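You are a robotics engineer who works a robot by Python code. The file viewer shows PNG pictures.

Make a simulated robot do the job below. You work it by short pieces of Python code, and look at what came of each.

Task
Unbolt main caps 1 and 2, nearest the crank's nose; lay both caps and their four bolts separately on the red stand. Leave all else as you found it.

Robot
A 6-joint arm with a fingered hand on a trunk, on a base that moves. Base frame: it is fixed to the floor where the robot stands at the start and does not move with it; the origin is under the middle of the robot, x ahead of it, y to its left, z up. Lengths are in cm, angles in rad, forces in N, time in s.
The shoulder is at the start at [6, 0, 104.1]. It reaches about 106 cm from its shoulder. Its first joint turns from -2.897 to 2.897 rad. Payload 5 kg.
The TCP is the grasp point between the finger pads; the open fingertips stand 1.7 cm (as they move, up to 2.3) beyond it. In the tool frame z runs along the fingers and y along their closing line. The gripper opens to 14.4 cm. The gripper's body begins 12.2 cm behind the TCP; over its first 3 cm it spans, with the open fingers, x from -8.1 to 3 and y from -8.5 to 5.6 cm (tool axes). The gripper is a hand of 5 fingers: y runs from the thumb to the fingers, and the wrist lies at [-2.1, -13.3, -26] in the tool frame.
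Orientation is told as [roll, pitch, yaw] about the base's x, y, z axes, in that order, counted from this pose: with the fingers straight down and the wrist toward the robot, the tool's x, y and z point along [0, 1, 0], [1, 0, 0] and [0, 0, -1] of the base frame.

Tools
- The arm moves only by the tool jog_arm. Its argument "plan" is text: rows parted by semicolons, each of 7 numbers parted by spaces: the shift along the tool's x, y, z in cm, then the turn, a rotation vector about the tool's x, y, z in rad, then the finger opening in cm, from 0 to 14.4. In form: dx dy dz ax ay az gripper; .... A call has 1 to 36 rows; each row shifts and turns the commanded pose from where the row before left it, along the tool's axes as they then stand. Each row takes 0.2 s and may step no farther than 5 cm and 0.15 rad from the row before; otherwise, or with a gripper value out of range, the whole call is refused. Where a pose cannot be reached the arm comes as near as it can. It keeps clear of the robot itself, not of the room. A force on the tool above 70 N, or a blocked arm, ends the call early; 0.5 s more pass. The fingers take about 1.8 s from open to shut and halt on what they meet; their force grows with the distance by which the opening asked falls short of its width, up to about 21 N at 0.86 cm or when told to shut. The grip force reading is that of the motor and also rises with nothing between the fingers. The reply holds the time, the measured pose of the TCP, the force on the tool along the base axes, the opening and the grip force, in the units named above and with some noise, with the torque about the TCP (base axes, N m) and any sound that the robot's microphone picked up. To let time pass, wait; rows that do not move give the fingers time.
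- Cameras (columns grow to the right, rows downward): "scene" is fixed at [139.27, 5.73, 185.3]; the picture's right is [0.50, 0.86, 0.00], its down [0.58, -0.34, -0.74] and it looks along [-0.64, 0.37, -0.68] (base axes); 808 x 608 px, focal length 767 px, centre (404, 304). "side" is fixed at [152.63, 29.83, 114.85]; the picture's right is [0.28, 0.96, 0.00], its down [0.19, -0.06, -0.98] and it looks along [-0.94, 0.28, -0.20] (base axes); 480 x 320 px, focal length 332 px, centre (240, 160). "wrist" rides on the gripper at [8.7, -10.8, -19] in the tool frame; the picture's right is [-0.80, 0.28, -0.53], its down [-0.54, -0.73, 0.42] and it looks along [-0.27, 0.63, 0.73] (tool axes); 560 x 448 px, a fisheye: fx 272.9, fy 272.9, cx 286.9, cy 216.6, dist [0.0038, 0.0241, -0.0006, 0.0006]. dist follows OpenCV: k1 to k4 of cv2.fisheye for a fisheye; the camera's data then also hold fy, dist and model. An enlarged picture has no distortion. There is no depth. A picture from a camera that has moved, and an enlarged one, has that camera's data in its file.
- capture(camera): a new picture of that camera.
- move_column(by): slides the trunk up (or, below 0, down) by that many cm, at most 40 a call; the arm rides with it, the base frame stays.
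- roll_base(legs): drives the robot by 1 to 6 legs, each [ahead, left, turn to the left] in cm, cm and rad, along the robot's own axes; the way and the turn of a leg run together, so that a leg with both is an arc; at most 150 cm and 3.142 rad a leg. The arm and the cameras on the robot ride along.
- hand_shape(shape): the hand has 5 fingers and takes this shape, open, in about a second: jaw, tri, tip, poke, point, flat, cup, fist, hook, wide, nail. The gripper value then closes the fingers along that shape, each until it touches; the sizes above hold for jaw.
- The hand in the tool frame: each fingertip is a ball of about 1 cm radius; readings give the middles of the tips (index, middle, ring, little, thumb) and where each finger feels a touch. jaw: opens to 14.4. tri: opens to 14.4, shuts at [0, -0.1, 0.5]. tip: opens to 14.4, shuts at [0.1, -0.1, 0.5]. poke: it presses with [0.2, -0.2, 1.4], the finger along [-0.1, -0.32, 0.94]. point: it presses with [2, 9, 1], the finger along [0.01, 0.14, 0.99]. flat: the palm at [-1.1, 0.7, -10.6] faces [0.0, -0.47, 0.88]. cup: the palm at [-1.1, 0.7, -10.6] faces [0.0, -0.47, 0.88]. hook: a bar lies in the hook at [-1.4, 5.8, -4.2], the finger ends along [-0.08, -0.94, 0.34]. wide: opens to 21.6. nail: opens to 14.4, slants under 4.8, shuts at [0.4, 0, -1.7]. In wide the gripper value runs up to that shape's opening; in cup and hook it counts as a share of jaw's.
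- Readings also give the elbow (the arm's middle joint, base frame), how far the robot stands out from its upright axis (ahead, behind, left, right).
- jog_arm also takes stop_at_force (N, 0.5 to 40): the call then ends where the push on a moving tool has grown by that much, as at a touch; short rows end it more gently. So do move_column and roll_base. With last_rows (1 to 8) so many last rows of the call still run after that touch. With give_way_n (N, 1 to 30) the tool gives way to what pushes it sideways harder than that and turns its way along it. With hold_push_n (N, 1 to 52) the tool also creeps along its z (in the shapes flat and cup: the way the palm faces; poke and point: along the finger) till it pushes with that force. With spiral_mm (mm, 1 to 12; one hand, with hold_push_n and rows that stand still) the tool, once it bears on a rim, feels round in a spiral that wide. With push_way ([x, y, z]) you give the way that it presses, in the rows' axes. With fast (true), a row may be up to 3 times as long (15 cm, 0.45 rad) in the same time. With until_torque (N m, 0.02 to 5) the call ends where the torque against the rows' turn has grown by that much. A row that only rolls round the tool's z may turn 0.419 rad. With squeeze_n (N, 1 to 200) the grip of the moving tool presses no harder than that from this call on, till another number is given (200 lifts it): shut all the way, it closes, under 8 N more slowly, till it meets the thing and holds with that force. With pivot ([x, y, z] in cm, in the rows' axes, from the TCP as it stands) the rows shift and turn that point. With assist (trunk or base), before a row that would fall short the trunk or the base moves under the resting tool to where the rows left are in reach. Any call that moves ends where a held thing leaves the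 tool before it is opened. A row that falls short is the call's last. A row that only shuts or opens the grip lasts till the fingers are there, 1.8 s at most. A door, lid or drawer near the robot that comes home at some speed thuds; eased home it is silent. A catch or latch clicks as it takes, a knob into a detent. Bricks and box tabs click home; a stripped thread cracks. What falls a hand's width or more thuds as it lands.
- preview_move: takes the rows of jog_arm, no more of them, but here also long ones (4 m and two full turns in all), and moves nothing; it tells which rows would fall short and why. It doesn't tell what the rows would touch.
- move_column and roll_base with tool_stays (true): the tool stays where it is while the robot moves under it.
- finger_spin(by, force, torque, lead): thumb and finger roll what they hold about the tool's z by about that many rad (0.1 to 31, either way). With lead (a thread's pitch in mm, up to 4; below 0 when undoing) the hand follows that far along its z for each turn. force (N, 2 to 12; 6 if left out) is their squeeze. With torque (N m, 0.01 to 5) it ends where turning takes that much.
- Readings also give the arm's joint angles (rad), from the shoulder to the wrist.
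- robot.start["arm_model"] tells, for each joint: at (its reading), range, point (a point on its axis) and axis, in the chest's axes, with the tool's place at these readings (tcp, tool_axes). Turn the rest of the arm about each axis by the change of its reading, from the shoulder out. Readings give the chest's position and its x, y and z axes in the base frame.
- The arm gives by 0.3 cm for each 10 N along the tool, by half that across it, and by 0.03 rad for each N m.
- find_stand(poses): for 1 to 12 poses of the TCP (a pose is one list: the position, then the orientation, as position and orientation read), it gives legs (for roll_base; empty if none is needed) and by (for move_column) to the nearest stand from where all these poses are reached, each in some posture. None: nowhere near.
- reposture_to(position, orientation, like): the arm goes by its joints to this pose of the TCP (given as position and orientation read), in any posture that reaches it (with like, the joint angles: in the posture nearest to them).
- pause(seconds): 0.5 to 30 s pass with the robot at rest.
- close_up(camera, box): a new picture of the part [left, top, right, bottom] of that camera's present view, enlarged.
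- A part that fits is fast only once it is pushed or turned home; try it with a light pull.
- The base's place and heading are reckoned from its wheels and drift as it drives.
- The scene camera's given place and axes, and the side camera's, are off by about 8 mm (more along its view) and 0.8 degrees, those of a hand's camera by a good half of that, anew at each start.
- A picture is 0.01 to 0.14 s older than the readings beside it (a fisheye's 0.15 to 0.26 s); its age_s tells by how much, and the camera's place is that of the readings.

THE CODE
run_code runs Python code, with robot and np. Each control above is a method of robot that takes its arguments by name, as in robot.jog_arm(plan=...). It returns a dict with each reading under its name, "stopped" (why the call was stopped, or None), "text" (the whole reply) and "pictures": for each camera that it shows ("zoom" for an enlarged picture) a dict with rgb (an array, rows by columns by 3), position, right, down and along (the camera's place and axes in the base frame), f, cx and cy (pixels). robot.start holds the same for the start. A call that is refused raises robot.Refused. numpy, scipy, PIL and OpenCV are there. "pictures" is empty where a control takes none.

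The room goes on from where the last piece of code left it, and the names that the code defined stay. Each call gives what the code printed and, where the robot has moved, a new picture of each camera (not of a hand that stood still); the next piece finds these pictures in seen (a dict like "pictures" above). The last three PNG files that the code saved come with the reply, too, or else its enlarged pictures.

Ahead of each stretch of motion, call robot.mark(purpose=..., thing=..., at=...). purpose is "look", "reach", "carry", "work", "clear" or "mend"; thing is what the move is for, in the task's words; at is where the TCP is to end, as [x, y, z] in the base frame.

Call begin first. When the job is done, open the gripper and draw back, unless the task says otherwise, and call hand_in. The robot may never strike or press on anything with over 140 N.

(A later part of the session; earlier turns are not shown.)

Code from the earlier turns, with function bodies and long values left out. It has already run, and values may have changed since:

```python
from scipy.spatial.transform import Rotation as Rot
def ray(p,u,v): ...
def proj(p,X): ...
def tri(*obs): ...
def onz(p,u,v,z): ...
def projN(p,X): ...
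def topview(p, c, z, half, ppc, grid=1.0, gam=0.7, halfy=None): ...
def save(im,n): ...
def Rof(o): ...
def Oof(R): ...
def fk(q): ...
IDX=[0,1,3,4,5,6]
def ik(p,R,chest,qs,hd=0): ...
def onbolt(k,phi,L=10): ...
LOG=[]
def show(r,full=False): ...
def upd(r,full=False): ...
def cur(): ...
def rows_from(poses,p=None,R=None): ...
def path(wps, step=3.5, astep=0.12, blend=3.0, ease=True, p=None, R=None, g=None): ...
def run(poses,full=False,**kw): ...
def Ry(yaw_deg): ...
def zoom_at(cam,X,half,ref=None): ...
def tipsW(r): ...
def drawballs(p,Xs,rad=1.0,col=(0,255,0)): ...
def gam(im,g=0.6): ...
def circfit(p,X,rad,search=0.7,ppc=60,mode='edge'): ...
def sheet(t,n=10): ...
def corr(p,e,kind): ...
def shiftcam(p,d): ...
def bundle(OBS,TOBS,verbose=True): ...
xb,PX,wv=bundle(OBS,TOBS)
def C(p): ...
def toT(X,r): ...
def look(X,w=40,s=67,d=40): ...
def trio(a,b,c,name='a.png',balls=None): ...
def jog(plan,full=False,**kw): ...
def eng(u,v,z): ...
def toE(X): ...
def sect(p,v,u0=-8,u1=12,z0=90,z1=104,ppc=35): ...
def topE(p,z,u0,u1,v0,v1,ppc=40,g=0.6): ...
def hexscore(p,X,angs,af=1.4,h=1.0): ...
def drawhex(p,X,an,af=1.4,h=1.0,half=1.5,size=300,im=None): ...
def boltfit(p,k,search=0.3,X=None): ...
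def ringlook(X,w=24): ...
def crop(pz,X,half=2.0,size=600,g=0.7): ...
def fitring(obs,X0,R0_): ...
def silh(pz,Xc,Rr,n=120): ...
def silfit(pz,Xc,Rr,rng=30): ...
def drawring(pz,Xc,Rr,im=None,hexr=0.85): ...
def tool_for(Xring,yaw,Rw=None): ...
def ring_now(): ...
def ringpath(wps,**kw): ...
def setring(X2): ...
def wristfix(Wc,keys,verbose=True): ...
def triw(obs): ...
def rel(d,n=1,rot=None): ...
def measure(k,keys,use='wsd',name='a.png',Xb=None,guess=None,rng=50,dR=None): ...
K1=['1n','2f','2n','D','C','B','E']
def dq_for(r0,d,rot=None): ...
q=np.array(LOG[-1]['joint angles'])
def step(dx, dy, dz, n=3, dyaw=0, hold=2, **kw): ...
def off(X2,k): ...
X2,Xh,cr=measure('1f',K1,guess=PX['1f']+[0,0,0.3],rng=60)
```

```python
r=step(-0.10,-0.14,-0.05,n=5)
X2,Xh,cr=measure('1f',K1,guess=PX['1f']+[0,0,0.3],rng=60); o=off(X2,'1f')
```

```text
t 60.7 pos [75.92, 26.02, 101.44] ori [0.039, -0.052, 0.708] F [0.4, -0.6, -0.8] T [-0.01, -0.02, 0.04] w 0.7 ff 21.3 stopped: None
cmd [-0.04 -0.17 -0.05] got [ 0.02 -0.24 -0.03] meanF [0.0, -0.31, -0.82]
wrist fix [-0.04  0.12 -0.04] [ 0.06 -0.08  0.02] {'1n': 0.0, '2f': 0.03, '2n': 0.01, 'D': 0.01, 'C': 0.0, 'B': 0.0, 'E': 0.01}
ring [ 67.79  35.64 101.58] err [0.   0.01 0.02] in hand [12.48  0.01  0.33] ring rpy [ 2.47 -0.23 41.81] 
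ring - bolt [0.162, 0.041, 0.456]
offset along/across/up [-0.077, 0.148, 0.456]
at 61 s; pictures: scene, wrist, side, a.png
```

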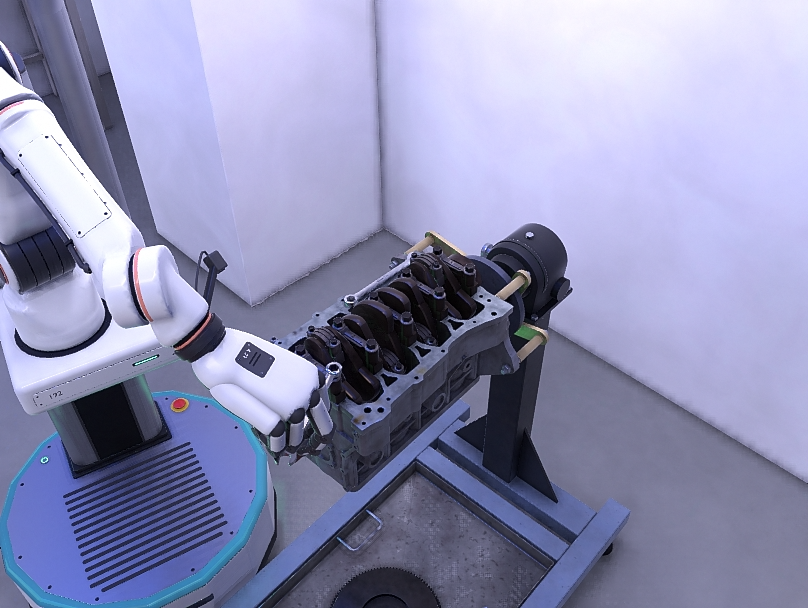

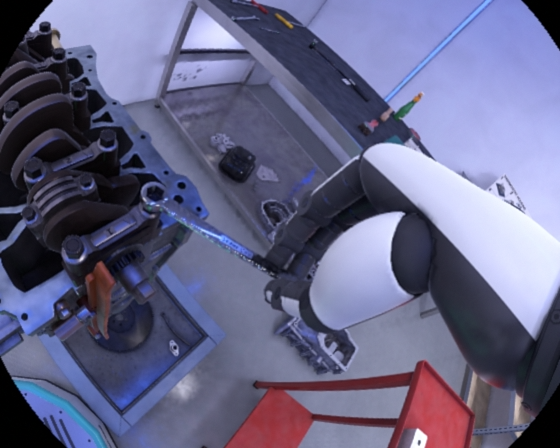

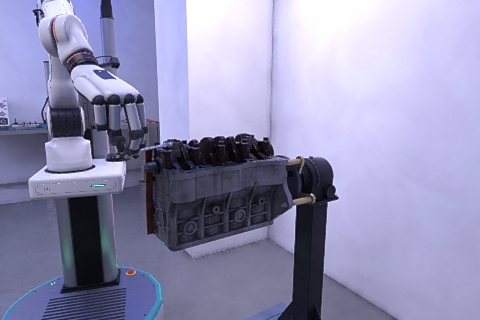

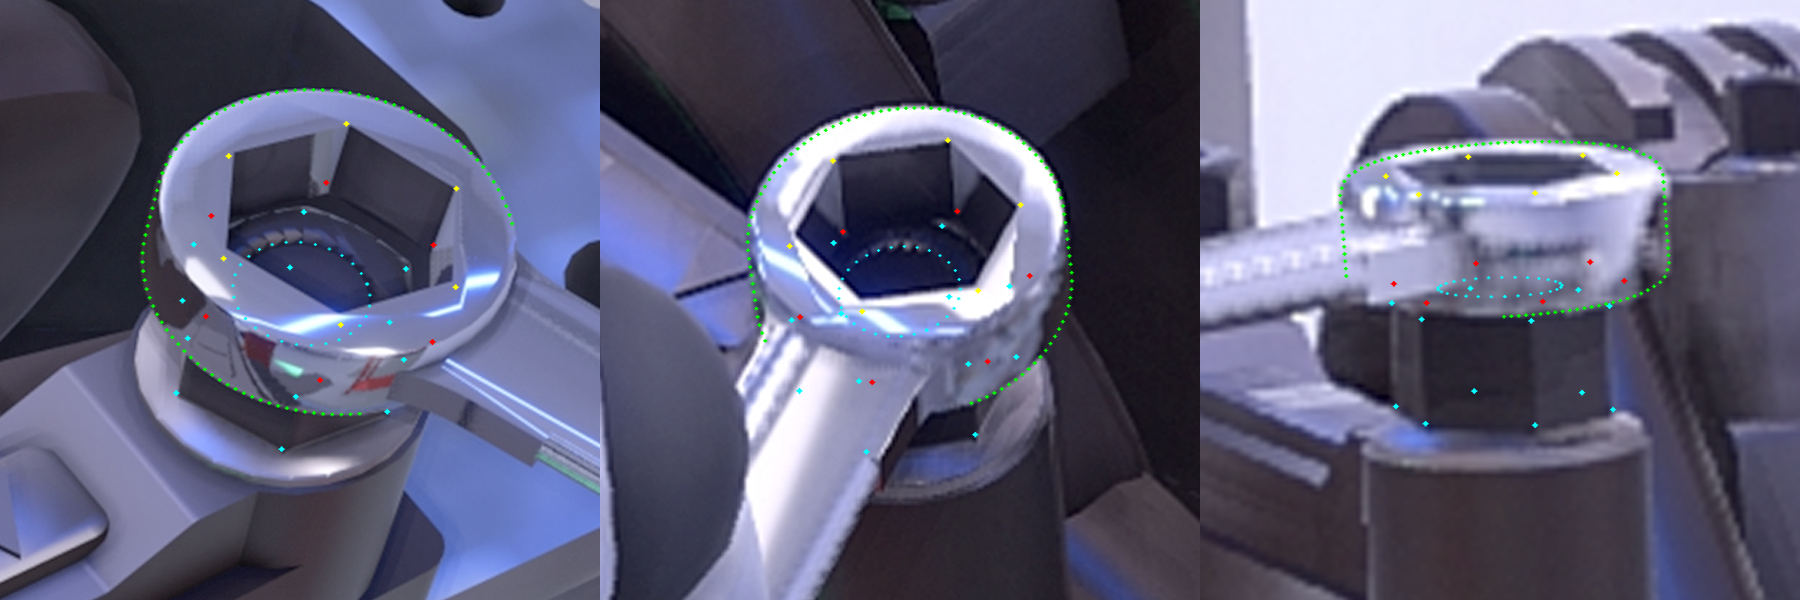

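```python
r=step(0.08,-0.24,0,n=5)
X2,Xh,cr=measure('1f',K1,guess=PX['1f']+[0,0,0.3],rng=60); o=off(X2,'1f')
```

```text
t 62.2 pos [75.67, 25.89, 101.48] ori [0.041, -0.052, 0.708] F [0.9, -0.5, -0.7] T [-0.02, 0.03, -0.01] w 0.63 ff 21.4 stopped: None
cmd [-0.23 -0.1   0.  ] got [-0.25 -0.13  0.04] meanF [-0.04, -0.26, -0.43]
wrist fix [ 0.08  0.01 -0.06] [ 0.04 -0.19 -0.  ] {'1n': 0.01, '2f': 0.04, '2n': 0.01, 'D': 0.01, 'C': 0.01, 'B': 0.0, 'E': 0.01}
ring [ 67.73  35.71 101.62] err [0.01 0.01 0.06] in hand [12.69  0.24  0.36] ring rpy [ 2.59 -0.23 41.82] 
ring - bolt [0.107, 0.105, 0.498]
offset along/across/up [0.007, 0.15, 0.498]
at 62 s; pictures: scene, wrist, side, a.png
```

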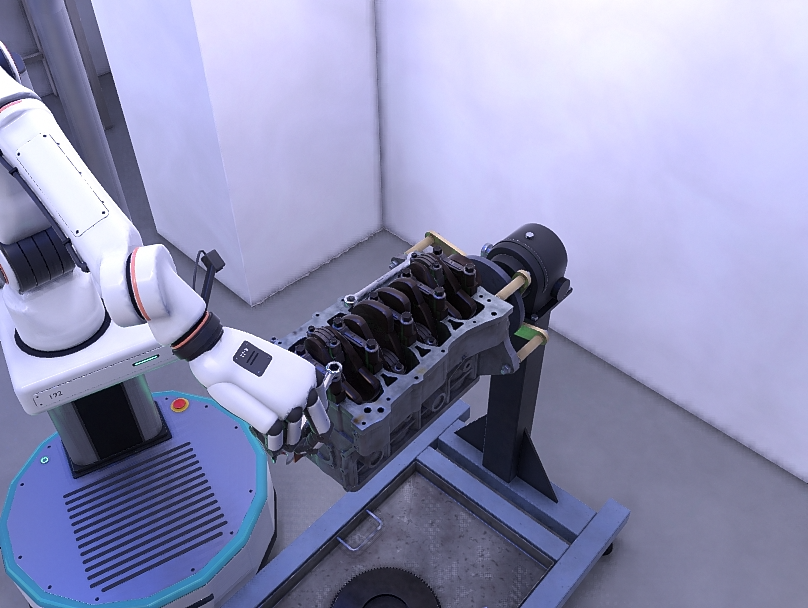

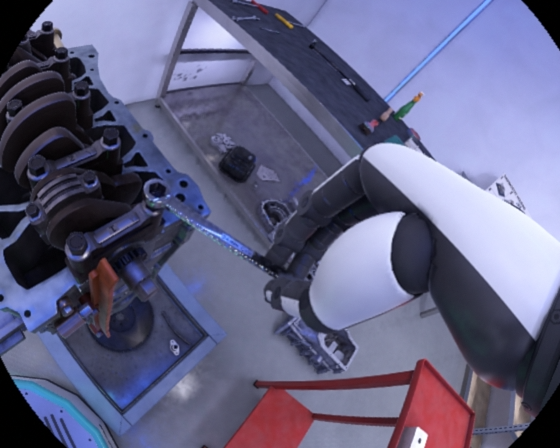

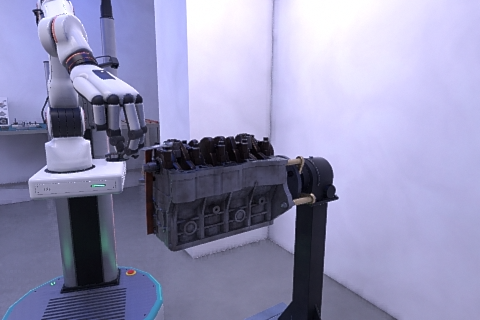

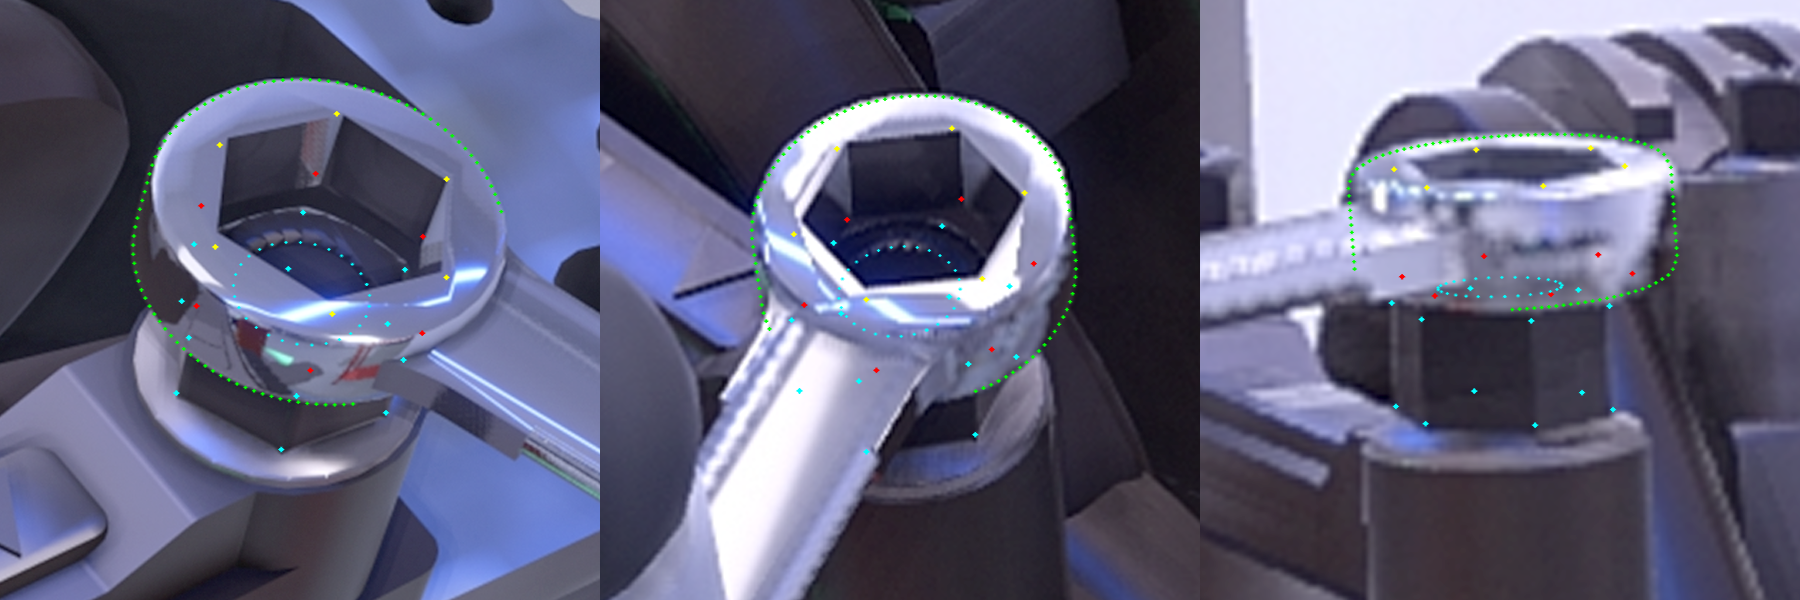

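```python
def seq(offs,**kw):
    # offs: list of (along, across, up, dyaw) from the present pose
    X,Rr=ring_now(); xh=Rr[:,0]*[1,1,0]; xh/=np.linalg.norm(xh); yh=np.array([xh[1],-xh[0],0]); p,R=cur(); ps=[]
    for dx,dy,dz,a in offs:
        Q=Rot.from_rotvec([0,0,np.radians(a)]).as_matrix(); ps.append((X+dx*xh+dy*yh+[0,0,dz]+Q@(p-X),Q@R,0))
    r=run(ps,**kw); print('cmd',ps[-1][0]-p,'got',np.array(r['position'])-p,'meanF',r.get('mean force')); return r
setring(Xh)
r=seq([(-0.1,-0.05,0,0.5),(-0.16,-0.1,0,1.0),(-0.05,-0.14,0,1.5),(0.06,-0.18,0,1.7),(0.06,-0.2,0,1.7),(-0.06,-0.22,0,1.7),(-0.12,-0.24,0,1.7),(-0.04,-0.25,0,1.7),(0.0,-0.25,0,1.7),(0.0,-0.25,0,1.7),(0.0,-0.25,0,1.7)])
X2,Xh,cr=measure('1f',K1,guess=PX['1f']+[0,0,0.3],rng=60); o=off(X2,'1f')
```

```text
t 64.5 pos [75.87, 25.98, 101.49] ori [0.039, -0.052, 0.737] F [0.5, -0.3, -1.4] T [-0.04, -0.01, -0.03] w 0.65 ff 21.0 stopped: None
cmd [0.09 0.08 0.  ] got [0.2  0.09 0.01] meanF [0.66, -0.56, -0.73]
wrist fix [ 0.02  0.   -0.06] [ 0.03 -0.1   0.04] {'1n': 0.0, '2f': 0.03, '2n': 0.01, 'D': 0.01, 'C': 0.0, 'B': 0.0, 'E': 0.01}
ring [ 67.64  35.6  101.23] err [0.01 0.01 0.05] in hand [12.66  0.31  0.73] ring rpy [ 2.21 -0.14 41.39] 
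ring - bolt [0.015, -0.001, 0.107]
offset along/across/up [-0.011, 0.011, 0.107]
at 65 s; pictures: scene, wrist, side, a.png
```

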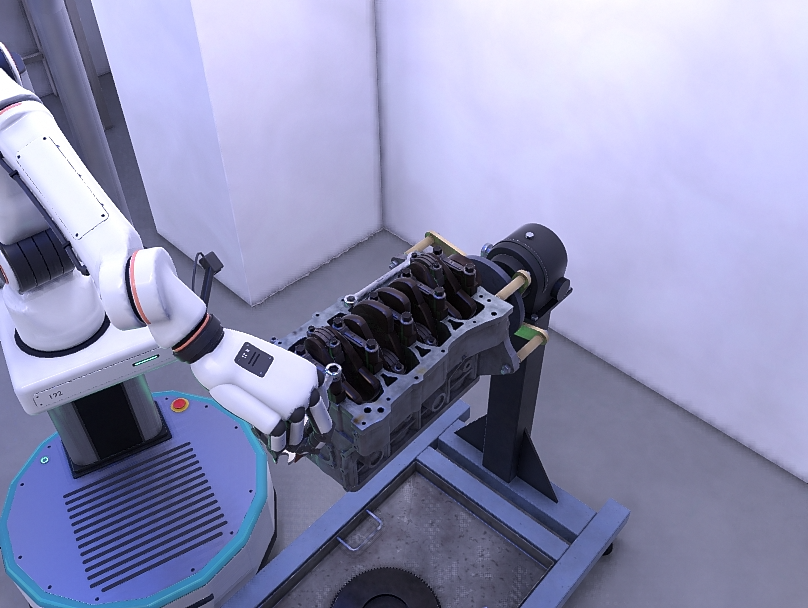

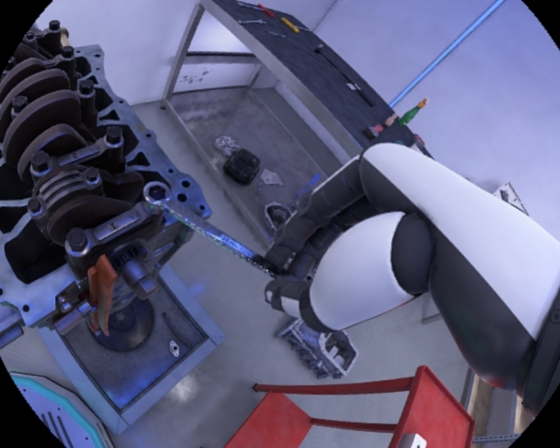

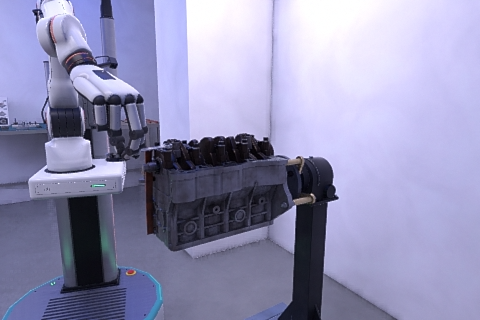

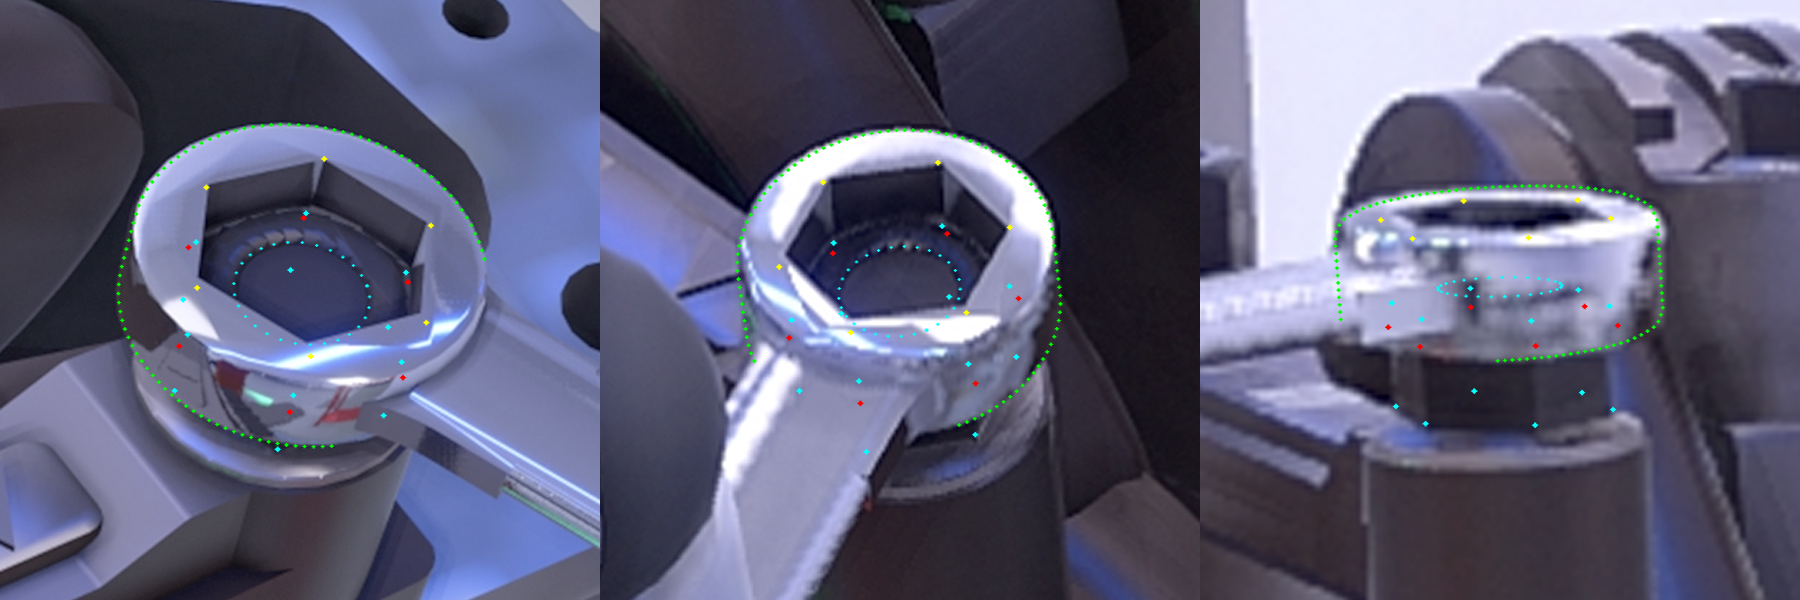

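```python
setring(Xh)
r=seq([(-0.03,0,-0.12,0),(0.03,0,-0.25,0),(0.0,0,-0.38,0),(-0.04,0,-0.48,0),(0.0,0,-0.5,0),(0,0,-0.5,0),(0,0,-0.5,0)])
X2,Xh,cr=measure('1f',K1,guess=PX['1f']+[0,0,-0.3],rng=50); o=off(X2,'1f')
```

```text
t 66.0 pos [75.72, 25.93, 100.88] ori [0.043, -0.052, 0.737] F [0.4, 0.5, -0.9] T [0.0, 0.03, -0.09] w 0.65 ff 20.9 stopped: None
cmd [ 0.   0.  -0.5] got [-0.15 -0.05 -0.61] meanF [-0.04, 0.42, -1.02]
wrist fix [ 0.   -0.03 -0.07] [ 0.1  -0.1   0.02] {'1n': 0.0, '2f': 0.03, '2n': 0.01, 'D': 0.01, 'C': 0.0, 'B': 0.0, 'E': 0.01}
ring [ 67.63  35.59 101.22] err [0.03 0.02 0.15] in hand [12.61  0.5   0.19] ring rpy [ 0.76 -0.14 41.02] 
ring - bolt [0.008, -0.016, 0.103]
offset along/across/up [-0.018, -0.004, 0.103]
at 66 s; pictures: scene, wrist, side, a.png
```

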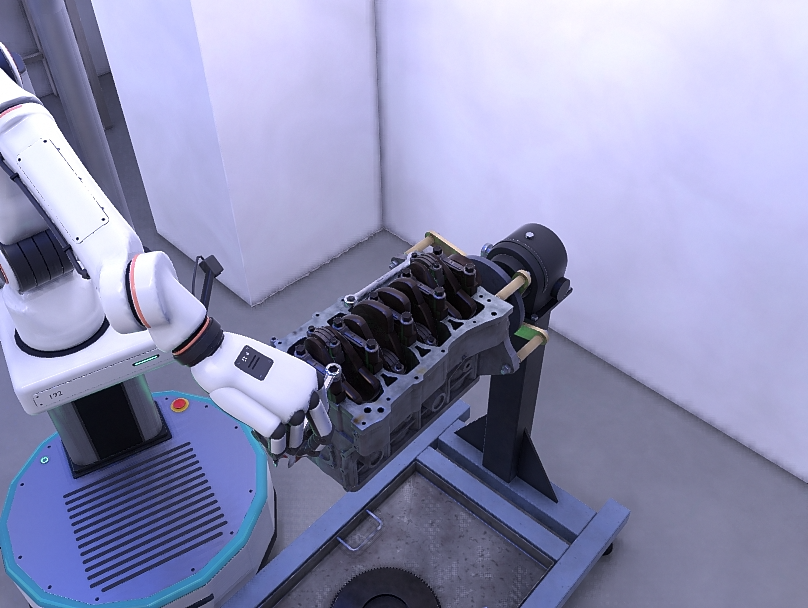

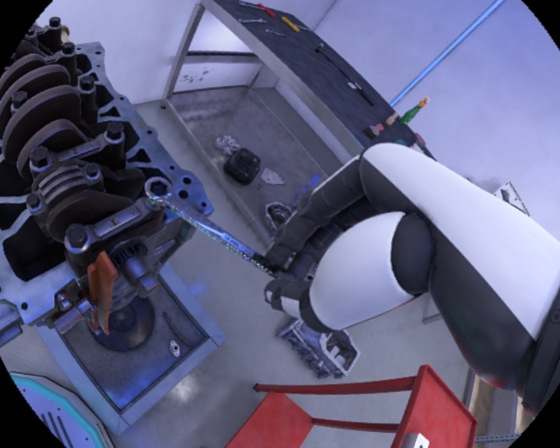

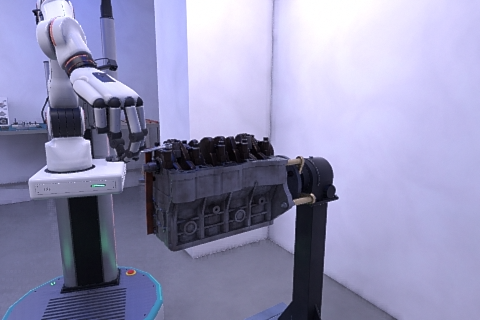

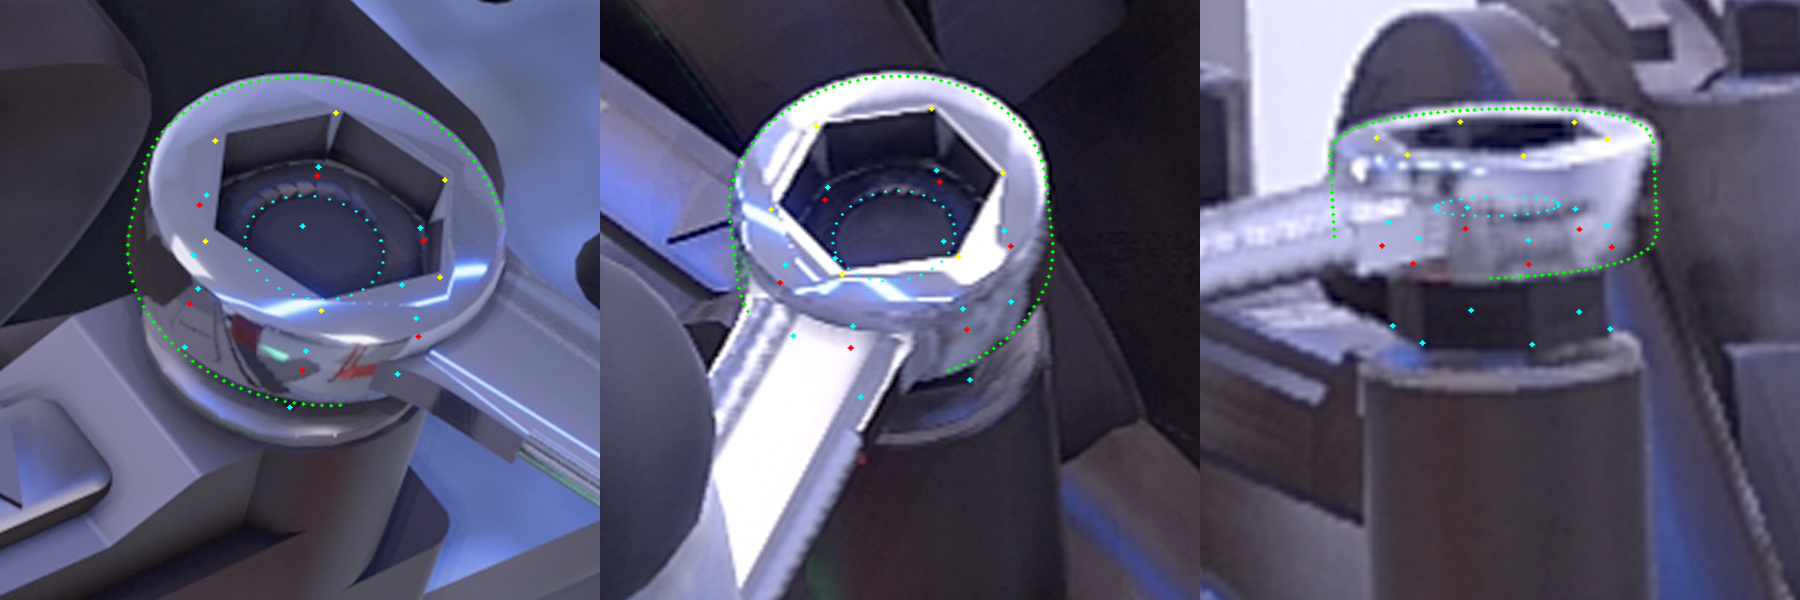

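```python
def seq(offs,**kw):
    # offs: (along, across, up, dyaw about the ring[, hand pitch about the grip: ring end up]) from the present pose
    X,Rr=ring_now(); xh=Rr[:,0]*[1,1,0]; xh/=np.linalg.norm(xh); yh=np.array([xh[1],-xh[0],0]); p,R=cur(); ps=[]
    G=p+R@[0,0.03,0.38]
    for o in offs:
        dx,dy,dz,a=o[:4]; b=o[4] if len(o)>4 else 0
        Pq=Rot.from_rotvec(yh*np.radians(b)).as_matrix(); p1=G+Pq@(p-G); R1=Pq@R
        Q=Rot.from_rotvec([0,0,np.radians(a)]).as_matrix(); ps.append((X+dx*xh+dy*yh+[0,0,dz]+Q@(p1-X),Q@R1,0))
    r=run(ps,**kw); print('cmd',ps[-1][0]-p,'got',np.array(r['position'])-p,'meanF',r.get('mean force')); return r
setring(Xh)
r=seq([(0,0.05,0.15,0.3,-1),(0,0.1,0.3,0.5,-2),(-0.06,0.1,0.42,0.6,-3),(0.06,0.1,0.48,0.6,-4),(0.06,0.1,0.48,0.6,-4),(-0.08,0.1,0.45,0.6,-4),(-0.08,0.1,0.4,0.6,-4),(0,0.1,0.38,0.6,-4),(0,0.1,0.38,0.6,-4),(0,0.1,0.38,0.6,-4)])
X2,Xh,cr=measure('1f',K1,guess=PX['1f']+[0,0,-0.2],rng=50,dR=[0,3,0]); o=off(X2,'1f')
```

```text
t 68.1 pos [75.92, 26.06, 101.24] ori [-0.026, -0.051, 0.75] F [0.0, 1.1, -0.8] T [0.0, 0.0, -0.02] w 0.64 ff 21.0 stopped: None
cmd [0.16 0.17 0.38] got [0.2  0.13 0.36] meanF [0.11, 0.37, -0.97]
wrist fix [ 0.01 -0.07 -0.06] [ 0.07 -0.19  0.08] {'1n': 0.0, '2f': 0.04, '2n': 0.01, 'D': 0.01, 'C': 0.0, 'B': 0.0, 'E': 0.01}
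ring [ 67.63  35.61 100.93] err [0.02 0.02 0.03] in hand [12.71  0.42 -0.03] ring rpy [ 2.31 -0.16 40.8 ] 
ring - bolt [0.008, 0.005, -0.186]
offset along/across/up [-0.001, 0.009, -0.186]
at 68 s; pictures: scene, wrist, side, a.png
```

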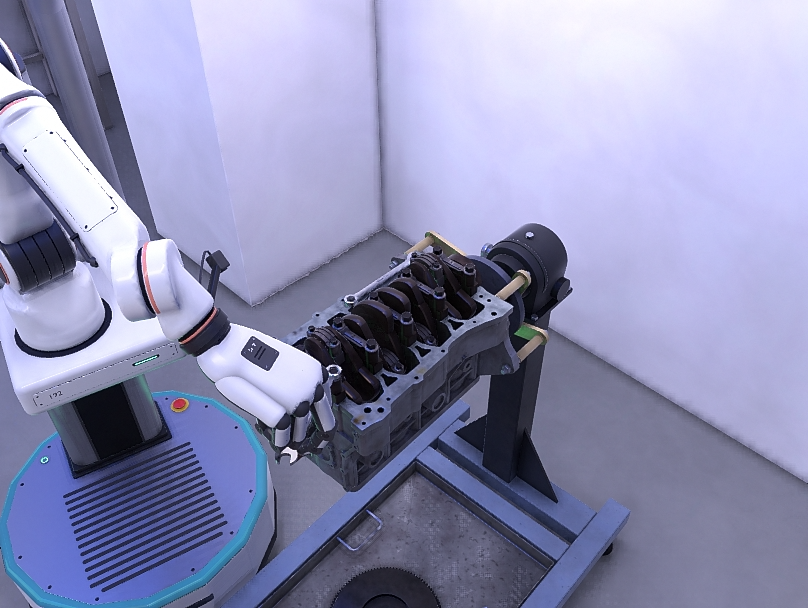

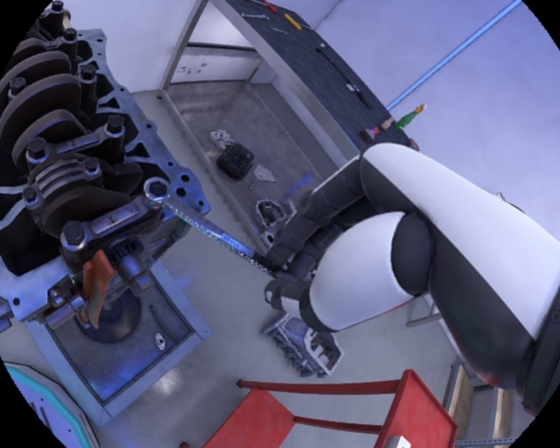

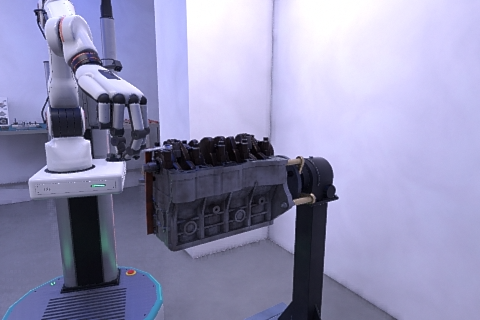

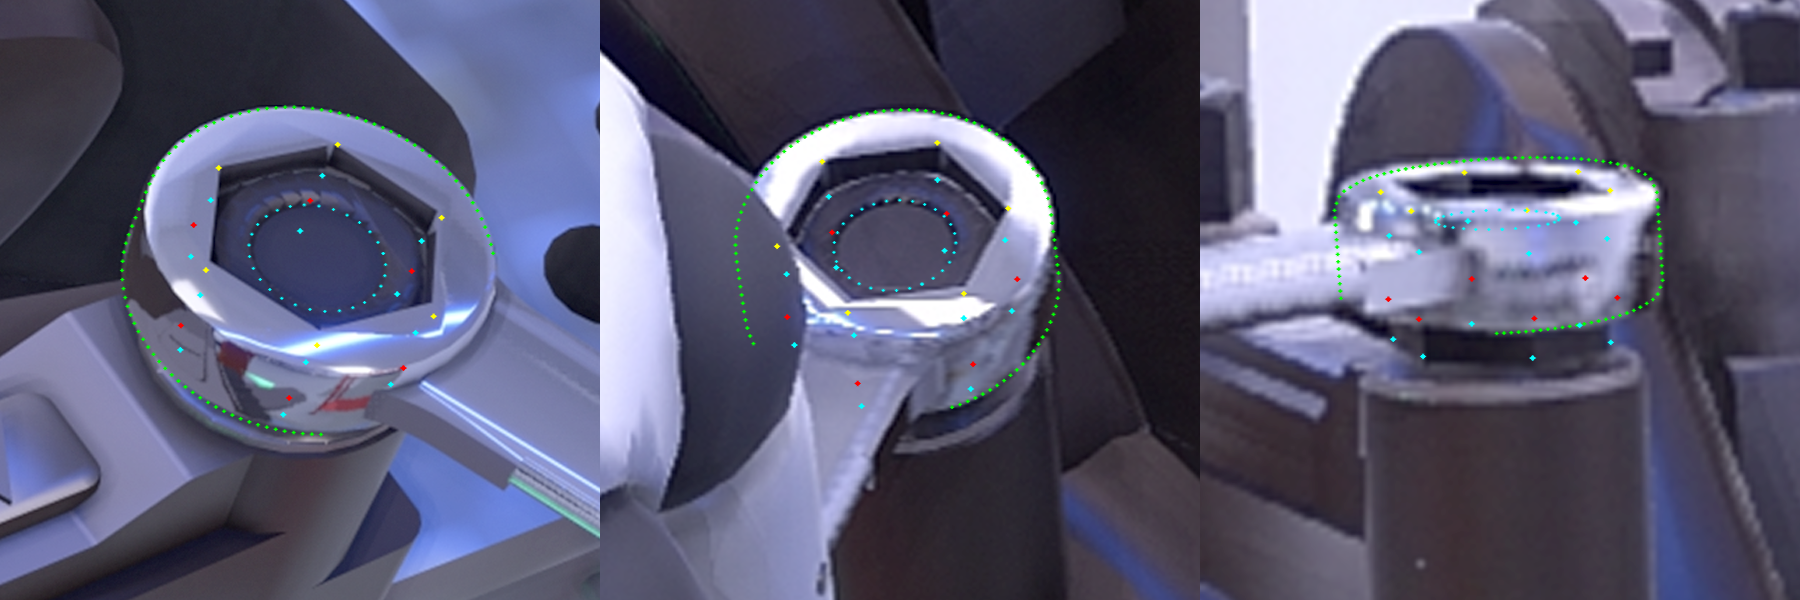

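```python
setring(Xh)
offs=[(0.07,0,-0.06,0),(-0.07,0,-0.14,0),(0,0,-0.2,0)]+[(0,0,-0.2,a) for a in (1,2,3,4,5,6,7,7,7,7)]
r=seq(offs,stop_at_force=25); print(r['fingertips'],r.get('touch'))
X2,Xh,cr=measure('1f',K1,guess=PX['1f']+[0,0,-0.3],rng=40,use='wd'); o=off(X2,'1f')
```

```text
t 70.9 pos [77.04, 27.25, 100.98] ori [-0.027, -0.049, 0.867] F [-0.8, -0.7, -1.2] T [0.02, 0.03, -0.01] w 0.71 ff 21.0 stopped: None
cmd [ 1.11  1.09 -0.2 ] got [ 1.12  1.19 -0.26] meanF [-0.35, -1.44, -1.56]
[[1.3, 1.32, 0.55], [-1.27, 1.23, 0.56], [-3.51, -0.6, -9.38], [-5.25, -0.83, -10.06], [-0.01, -1.45, 0.39]] [[1.25, 0.59, 0.38], [-1.36, 0.49, 0.39], None, None, [-0.03, -0.68, 0.41]]
wrist fix [ 0.03  0.01 -0.07] [ 0.01 -0.11  0.07] {'1n': 0.0, '2f': 0.03, '2n': 0.01, 'D': 0.01, 'C': 0.01, 'B': 0.0, 'E': 0.0}
ring [ 67.62  35.53 100.74] err [0.02 0.09] in hand [12.56  0.16 -0.14] ring rpy [ 0.2  -0.03 47.88] 
ring - bolt [-0.003, -0.076, -0.383]
offset along/across/up [-0.049, -0.059, -0.383]
at 71 s; pictures: scene, wrist, side, a.png
```

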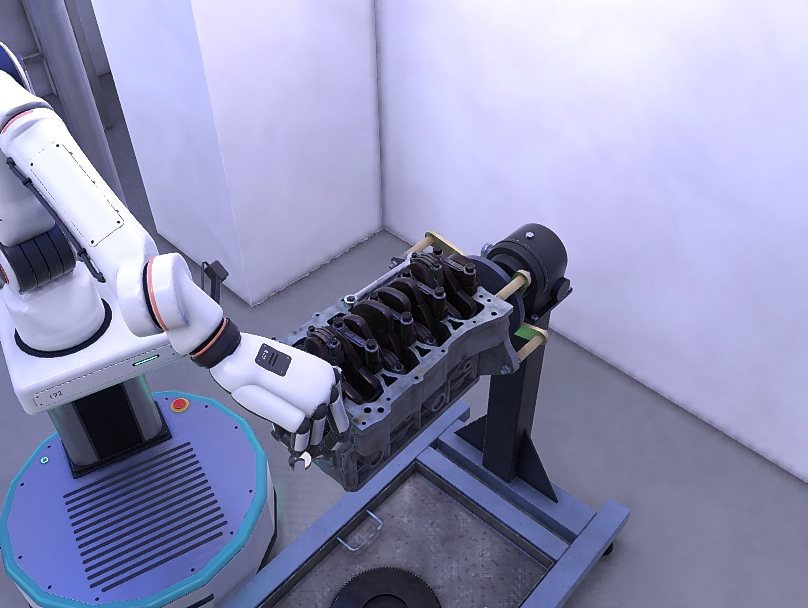

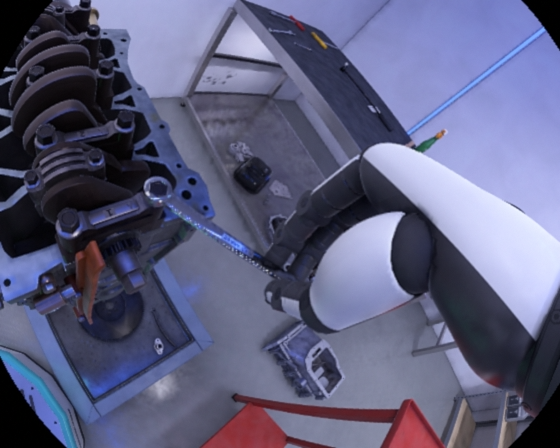

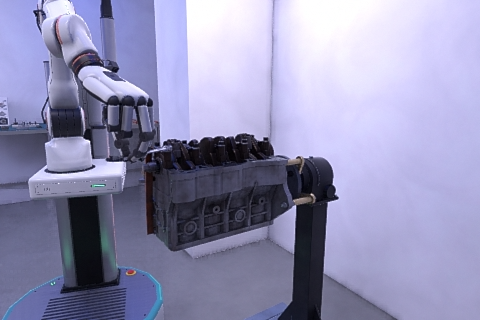

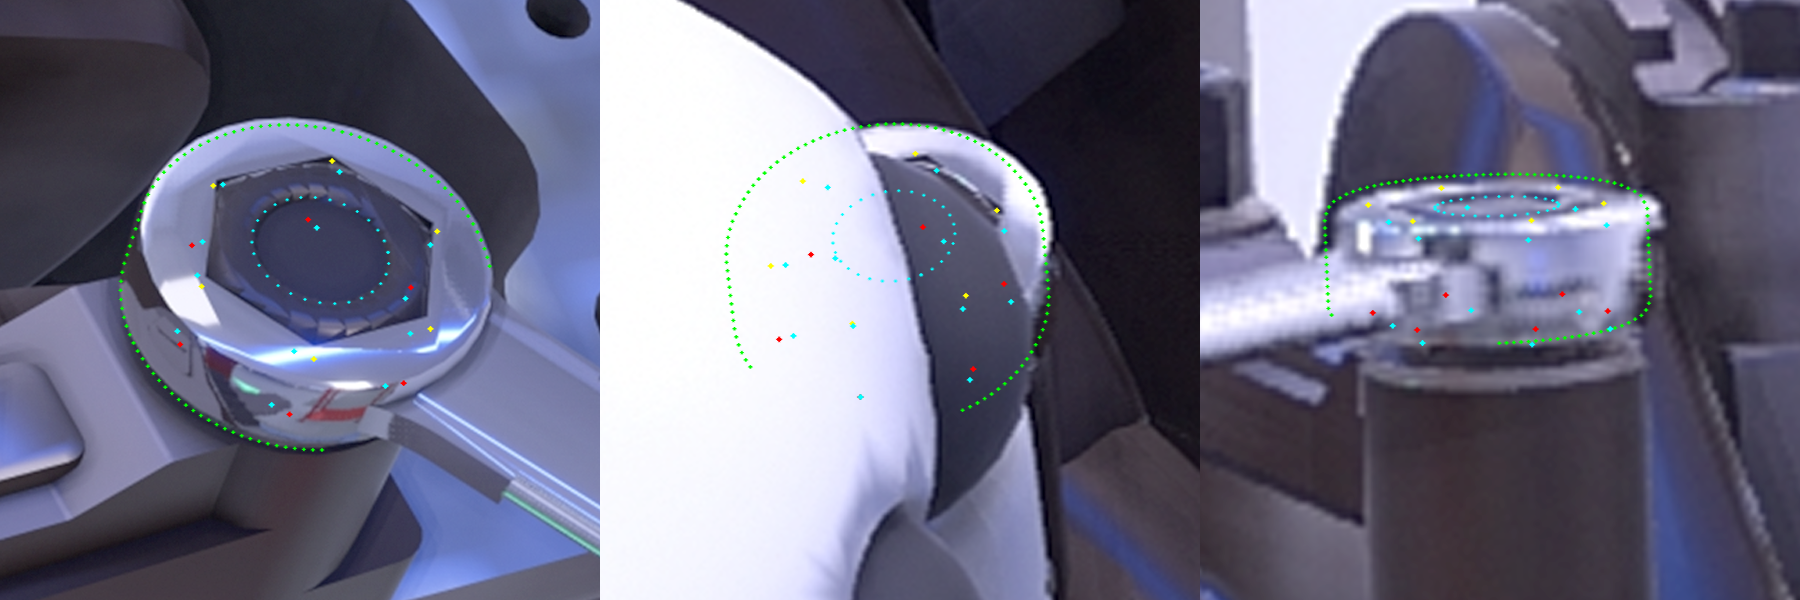

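```python
def turn(k,degs,dz=0,hold=3,**kw):
    p,R=cur(); Xb=PX[k].copy(); ps=[]
    for a in degs:
        Q=Rot.from_rotvec([0,0,np.radians(a)]).as_matrix(); ps.append((Xb+Q@(p-Xb)+[0,0,dz*a/degs[-1]],Q@R,0))
    ps+=[ps[-1]]*hold
    r=run(ps,**kw); Fm=np.array(r.get('mean force') or r['contact_force']); R=cur()[1]; Ft=R.T@(Fm+[0,0,0.95])
    tz=np.cross(cur()[0]-Xb,Fm)[2]/100+r['wrist_torque'][2]
    print('F tool',Ft,'torque about bolt',round(tz,2),'yaw',round(np.degrees(r['orientation'][2]),1)); print(r['fingertips'],r.get('touch')); return r
r=turn('1f',[1,2,3,4,5,6,7,8],stop_at_force=25)
X2,Xh,cr=measure('1f',K1,guess=PX['1f']+[0,0,-0.4],rng=30,use='wd'); o=off(X2,'1f')
```

```text
t 73.3 pos [78.17, 28.63, 101.03] ori [-0.028, -0.052, 1.014] F [1.2, -2.4, -0.8] T [0.02, 0.04, 0.0] w 0.71 ff 21.3 stopped: None
F tool [-1.61 -0.46  0.21] torque about bolt -0.05 yaw 58.1
[[1.3, 1.32, 0.55], [-1.36, 1.26, 0.4], [-3.51, -0.6, -9.38], [-5.25, -0.83, -10.06], [-0.01, -1.45, 0.39]] [[1.2, 0.58, 0.41], [-1.34, 0.51, 0.44], None, None, [-0.08, -0.75, 0.41]]
wrist fix [ 0.06  0.01 -0.1 ] [ 0.11 -0.1   0.05] {'1n': 0.01, '2f': 0.01, '2n': 0.0, 'D': 0.01, 'C': 0.0, 'B': 0.0, 'E': 0.0}
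ring [ 67.63  35.52 100.75] err [0.02 0.1 ] in hand [12.63  0.2  -0.13] ring rpy [ 0.15 -0.2  56.3 ] 
ring - bolt [0.008, -0.079, -0.372]
offset along/across/up [-0.051, -0.062, -0.372]
at 73 s; pictures: scene, wrist, side, a.png
```

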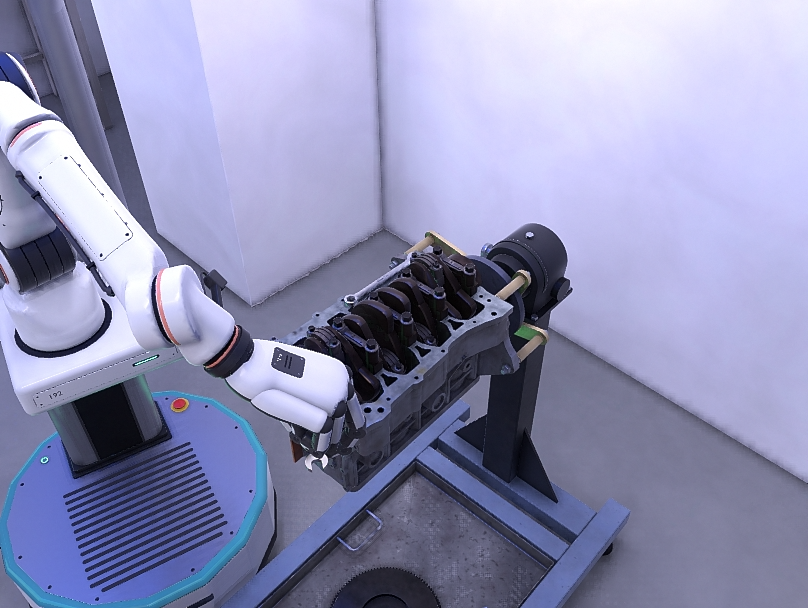

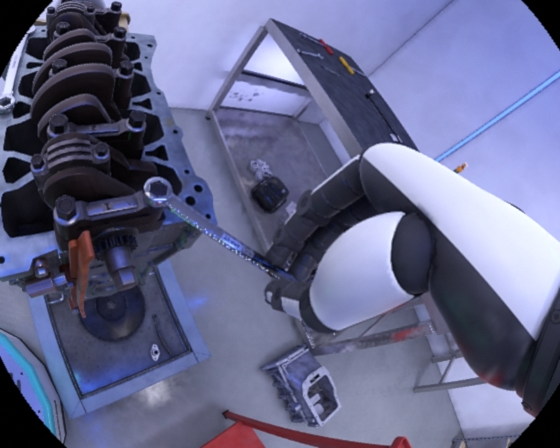

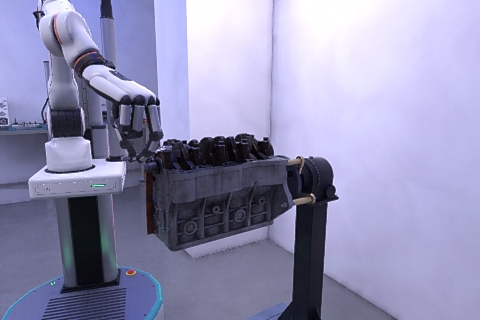

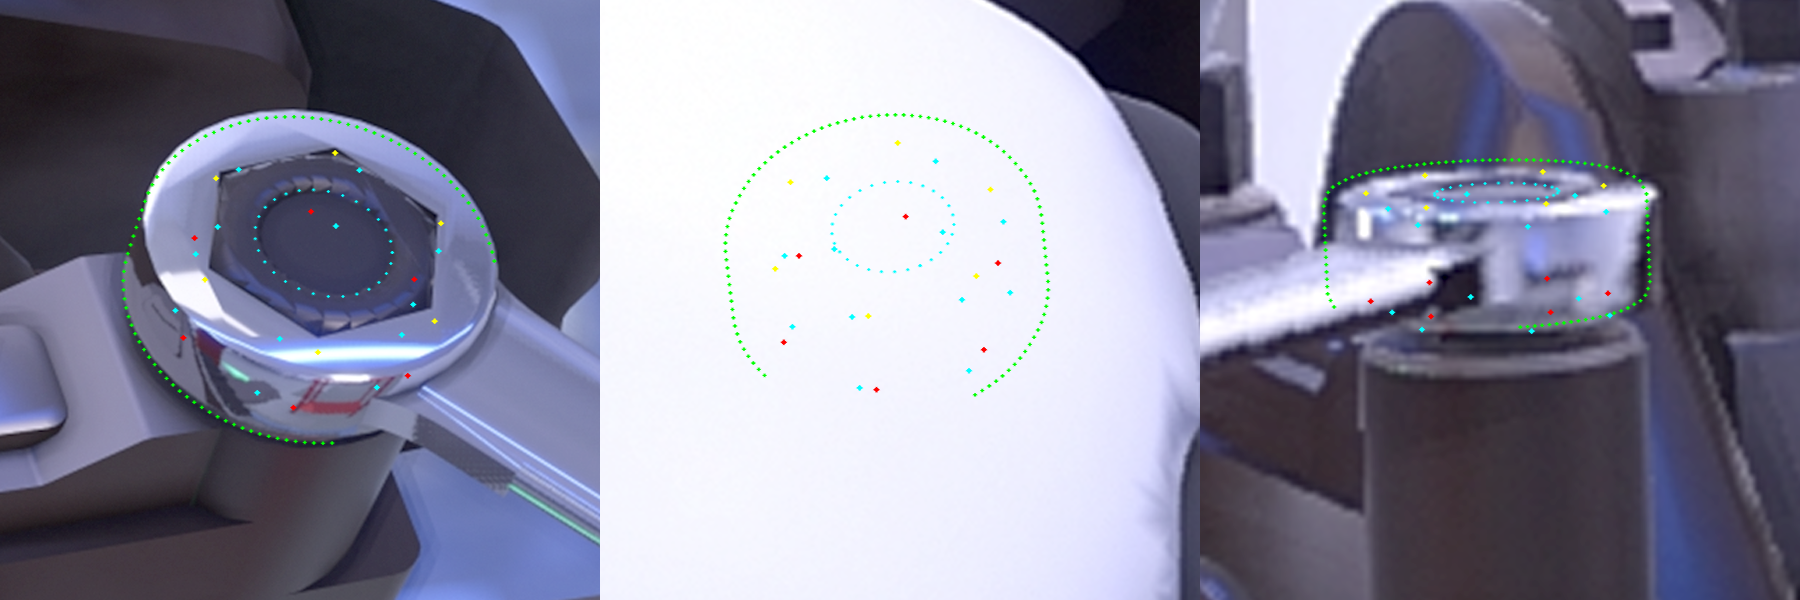

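```python
for r_ in LOG[-3:]: print(r_['text'],'\n')
print({k for r_ in LOG for k in r_.keys()})
```

```text
clock: 68.1
position: [75.92, 26.06, 101.24]
orientation: [-0.026, -0.051, 0.75]
contact_force: [0.0, 1.1, -0.8]
mean force: [0.11, 0.37, -0.97]
wrist_torque: [0.0, 0.0, -0.02]
grip_width: 0.64
finger_force: 21.0
shape: tri
fingertips: [[1.23, 1.27, 0.59], [-1.3, 1.29, 0.6], [-3.51, -0.6, -9.38], [-5.25, -0.83, -10.06], [0.15, -1.47, 0.39]]
touch: [[1.23, 0.52, 0.44], [-1.15, 0.59, 0.52], -, -, [-0.06, -0.66, 0.46]]
joint angles: [-0.246, 0.147, 0.0, 1.806, 0.346, 0.712, -1.042]
elbow: [27.96, 5.14, 138.36]
joints allow a turn about the tool's z of: [0.175, -1.571]
trunk travel left (down, up): [-45.0, 14.0]
robot x, y, heading: [12.87, 3.33, 0.002]
stands out: [70.7, 31.9, 31.9, 31.9]
chest position: [13.02, 3.21, 103.98]
chest axes: [[1.0, 0.0009, -0.001], [-0.0009, 1.0, -0.0009], [0.001, 0.0009, 1.0]] 

clock: 70.9
position: [77.04, 27.25, 100.98]
orientation: [-0.027, -0.049, 0.867]
contact_force: [-0.8, -0.7, -1.2]
mean force: [-0.35, -1.44, -1.56]
wrist_torque: [0.02, 0.03, -0.01]
grip_width: 0.71
finger_force: 21.0
shape: tri
fingertips: [[1.3, 1.32, 0.55], [-1.27, 1.23, 0.56], [-3.51, -0.6, -9.38], [-5.25, -0.83, -10.06], [-0.01, -1.45, 0.39]]
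touch: [[1.25, 0.59, 0.38], [-1.36, 0.49, 0.39], -, -, [-0.03, -0.68, 0.41]]
joint angles: [-0.234, 0.215, 0.0, 1.73, 0.398, 0.801, -1.225]
elbow: [30.23, 6.11, 137.65]
joints allow a turn about the tool's z of: [0.349, -1.396]
trunk travel left (down, up): [-45.0, 14.0]
robot x, y, heading: [12.87, 3.33, 0.002]
stands out: [72.3, 31.9, 31.9, 31.9]
chest position: [13.03, 3.2, 103.97]
chest axes: [[1.0, 0.0008, -0.0011], [-0.0008, 1.0, -0.0008], [0.0011, 0.0008, 1.0]] 

clock: 73.3
position: [78.17, 28.63, 101.03]
orientation: [-0.028, -0.052, 1.014]
contact_force: [1.2, -2.4, -0.8]
mean force: [1.13, -1.24, -1.14]
wrist_torque: [0.02, 0.04, 0.0]
grip_width: 0.71
finger_force: 21.3
shape: tri
fingertips: [[1.3, 1.32, 0.55], [-1.36, 1.26, 0.4], [-3.51, -0.6, -9.38], [-5.25, -0.83, -10.06], [-0.01, -1.45, 0.39]]
touch: [[1.2, 0.58, 0.41], [-1.34, 0.51, 0.44], -, -, [-0.08, -0.75, 0.41]]
joint angles: [-0.229, 0.29, 0.0, 1.628, 0.422, 0.92, -1.408]
elbow: [32.49, 6.21, 136.6]
joints allow a turn about the tool's z of: [0.524, -1.396]
trunk travel left (down, up): [-45.0, 14.0]
robot x, y, heading: [12.88, 3.33, 0.002]
stands out: [73.7, 31.9, 31.9, 31.9]
chest position: [13.06, 3.2, 103.97]
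chest axes: [[1.0, 0.0007, -0.0013], [-0.0007, 1.0, -0.0008], [0.0013, 0.0008, 1.0]] 

{'chest axes', 'orientation', 'joint angles', 'text', 'clock', 'position', 'finger_force', 'chest position', 'pictures', 'mean force', 'fingertips', 'trunk travel left (down, up)', 'shape', "joints allow a turn about the tool's z of", 'robot x, y, heading', 'touch', 'stands out', 'elbow', 'stopped', 'wrist_torque', 'contact_force', 'grip_width'}
at 73 s; pictures: none, as the robot has not moved
```

```python
setring(Xh)
robot.mark(purpose='clear',thing='spanner off far bolt of main cap 1',at=[78.0,28.3,102.6])
r=seq([(-0.04,0,0.1,-1,2),(-0.1,0,0.25,-2,4),(-0.12,0,0.4,-2,5.5),(0.0,0,0.5,-2,6.5),(0.04,0,0.6,-2,7),(-0.06,0,0.7,-2,7),(-0.12,0,0.8,-2,7),(-0.02,0,0.9,-2,7),(0.0,0,1.0,-2,7),(-0.08,0,1.1,-2,7),(-0.05,0,1.15,-2,7),(-0.05,0,1.15,-2,7),(-0.05,0,1.15,-2,7)],stop_at_force=5)
X2,Xh,cr=measure('1f',K1,guess=PX['1f']+[0,0,0.6],rng=90,use='wd',dR=[0,-5,0]); o=off(X2,'1f'); print(r['fingertips'],r.get('touch'))
```

```text
t 75.4 pos [77.89, 28.25, 101.58] ori [0.092, -0.047, 0.969] F [0.3, 1.4, -5.0] T [-0.06, -0.02, -0.05] w 0.74 ff 21.1 stopped: stopped in row 8: the force on the tool changed by as much as was asked; the commanded pose now lies on the row's line, as far along as the tool got
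cmd [-0.17 -0.42  1.15] got [-0.28 -0.38  0.55] meanF None
wrist fix [-0.07 -0.04 -0.08] [ 0.08 -0.1   0.06] {'1n': 0.01, '2f': 0.0, '2n': 0.01, 'D': 0.0, 'C': 0.01, 'B': 0.0, 'E': 0.01}
ring [ 67.56  34.9  101.83] err [0.03 0.13] in hand [12.22 -0.31  0.8 ] ring rpy [ 2.46  0.17 55.09] 
ring - bolt [-0.062, -0.701, 0.709]
offset along/across/up [-0.35, -0.61, 0.709]
[[1.3, 1.32, 0.55], [-1.15, 1.2, 0.47], [-3.51, -0.6, -9.38], [-5.25, -0.83, -10.06], [-0.01, -1.45, 0.39]] [[1.38, 0.58, 0.46], [-1.11, 0.46, 0.31], None, None, [-0.01, -0.76, 0.43]]
at 75 s; pictures: scene, wrist, side, a.png
```

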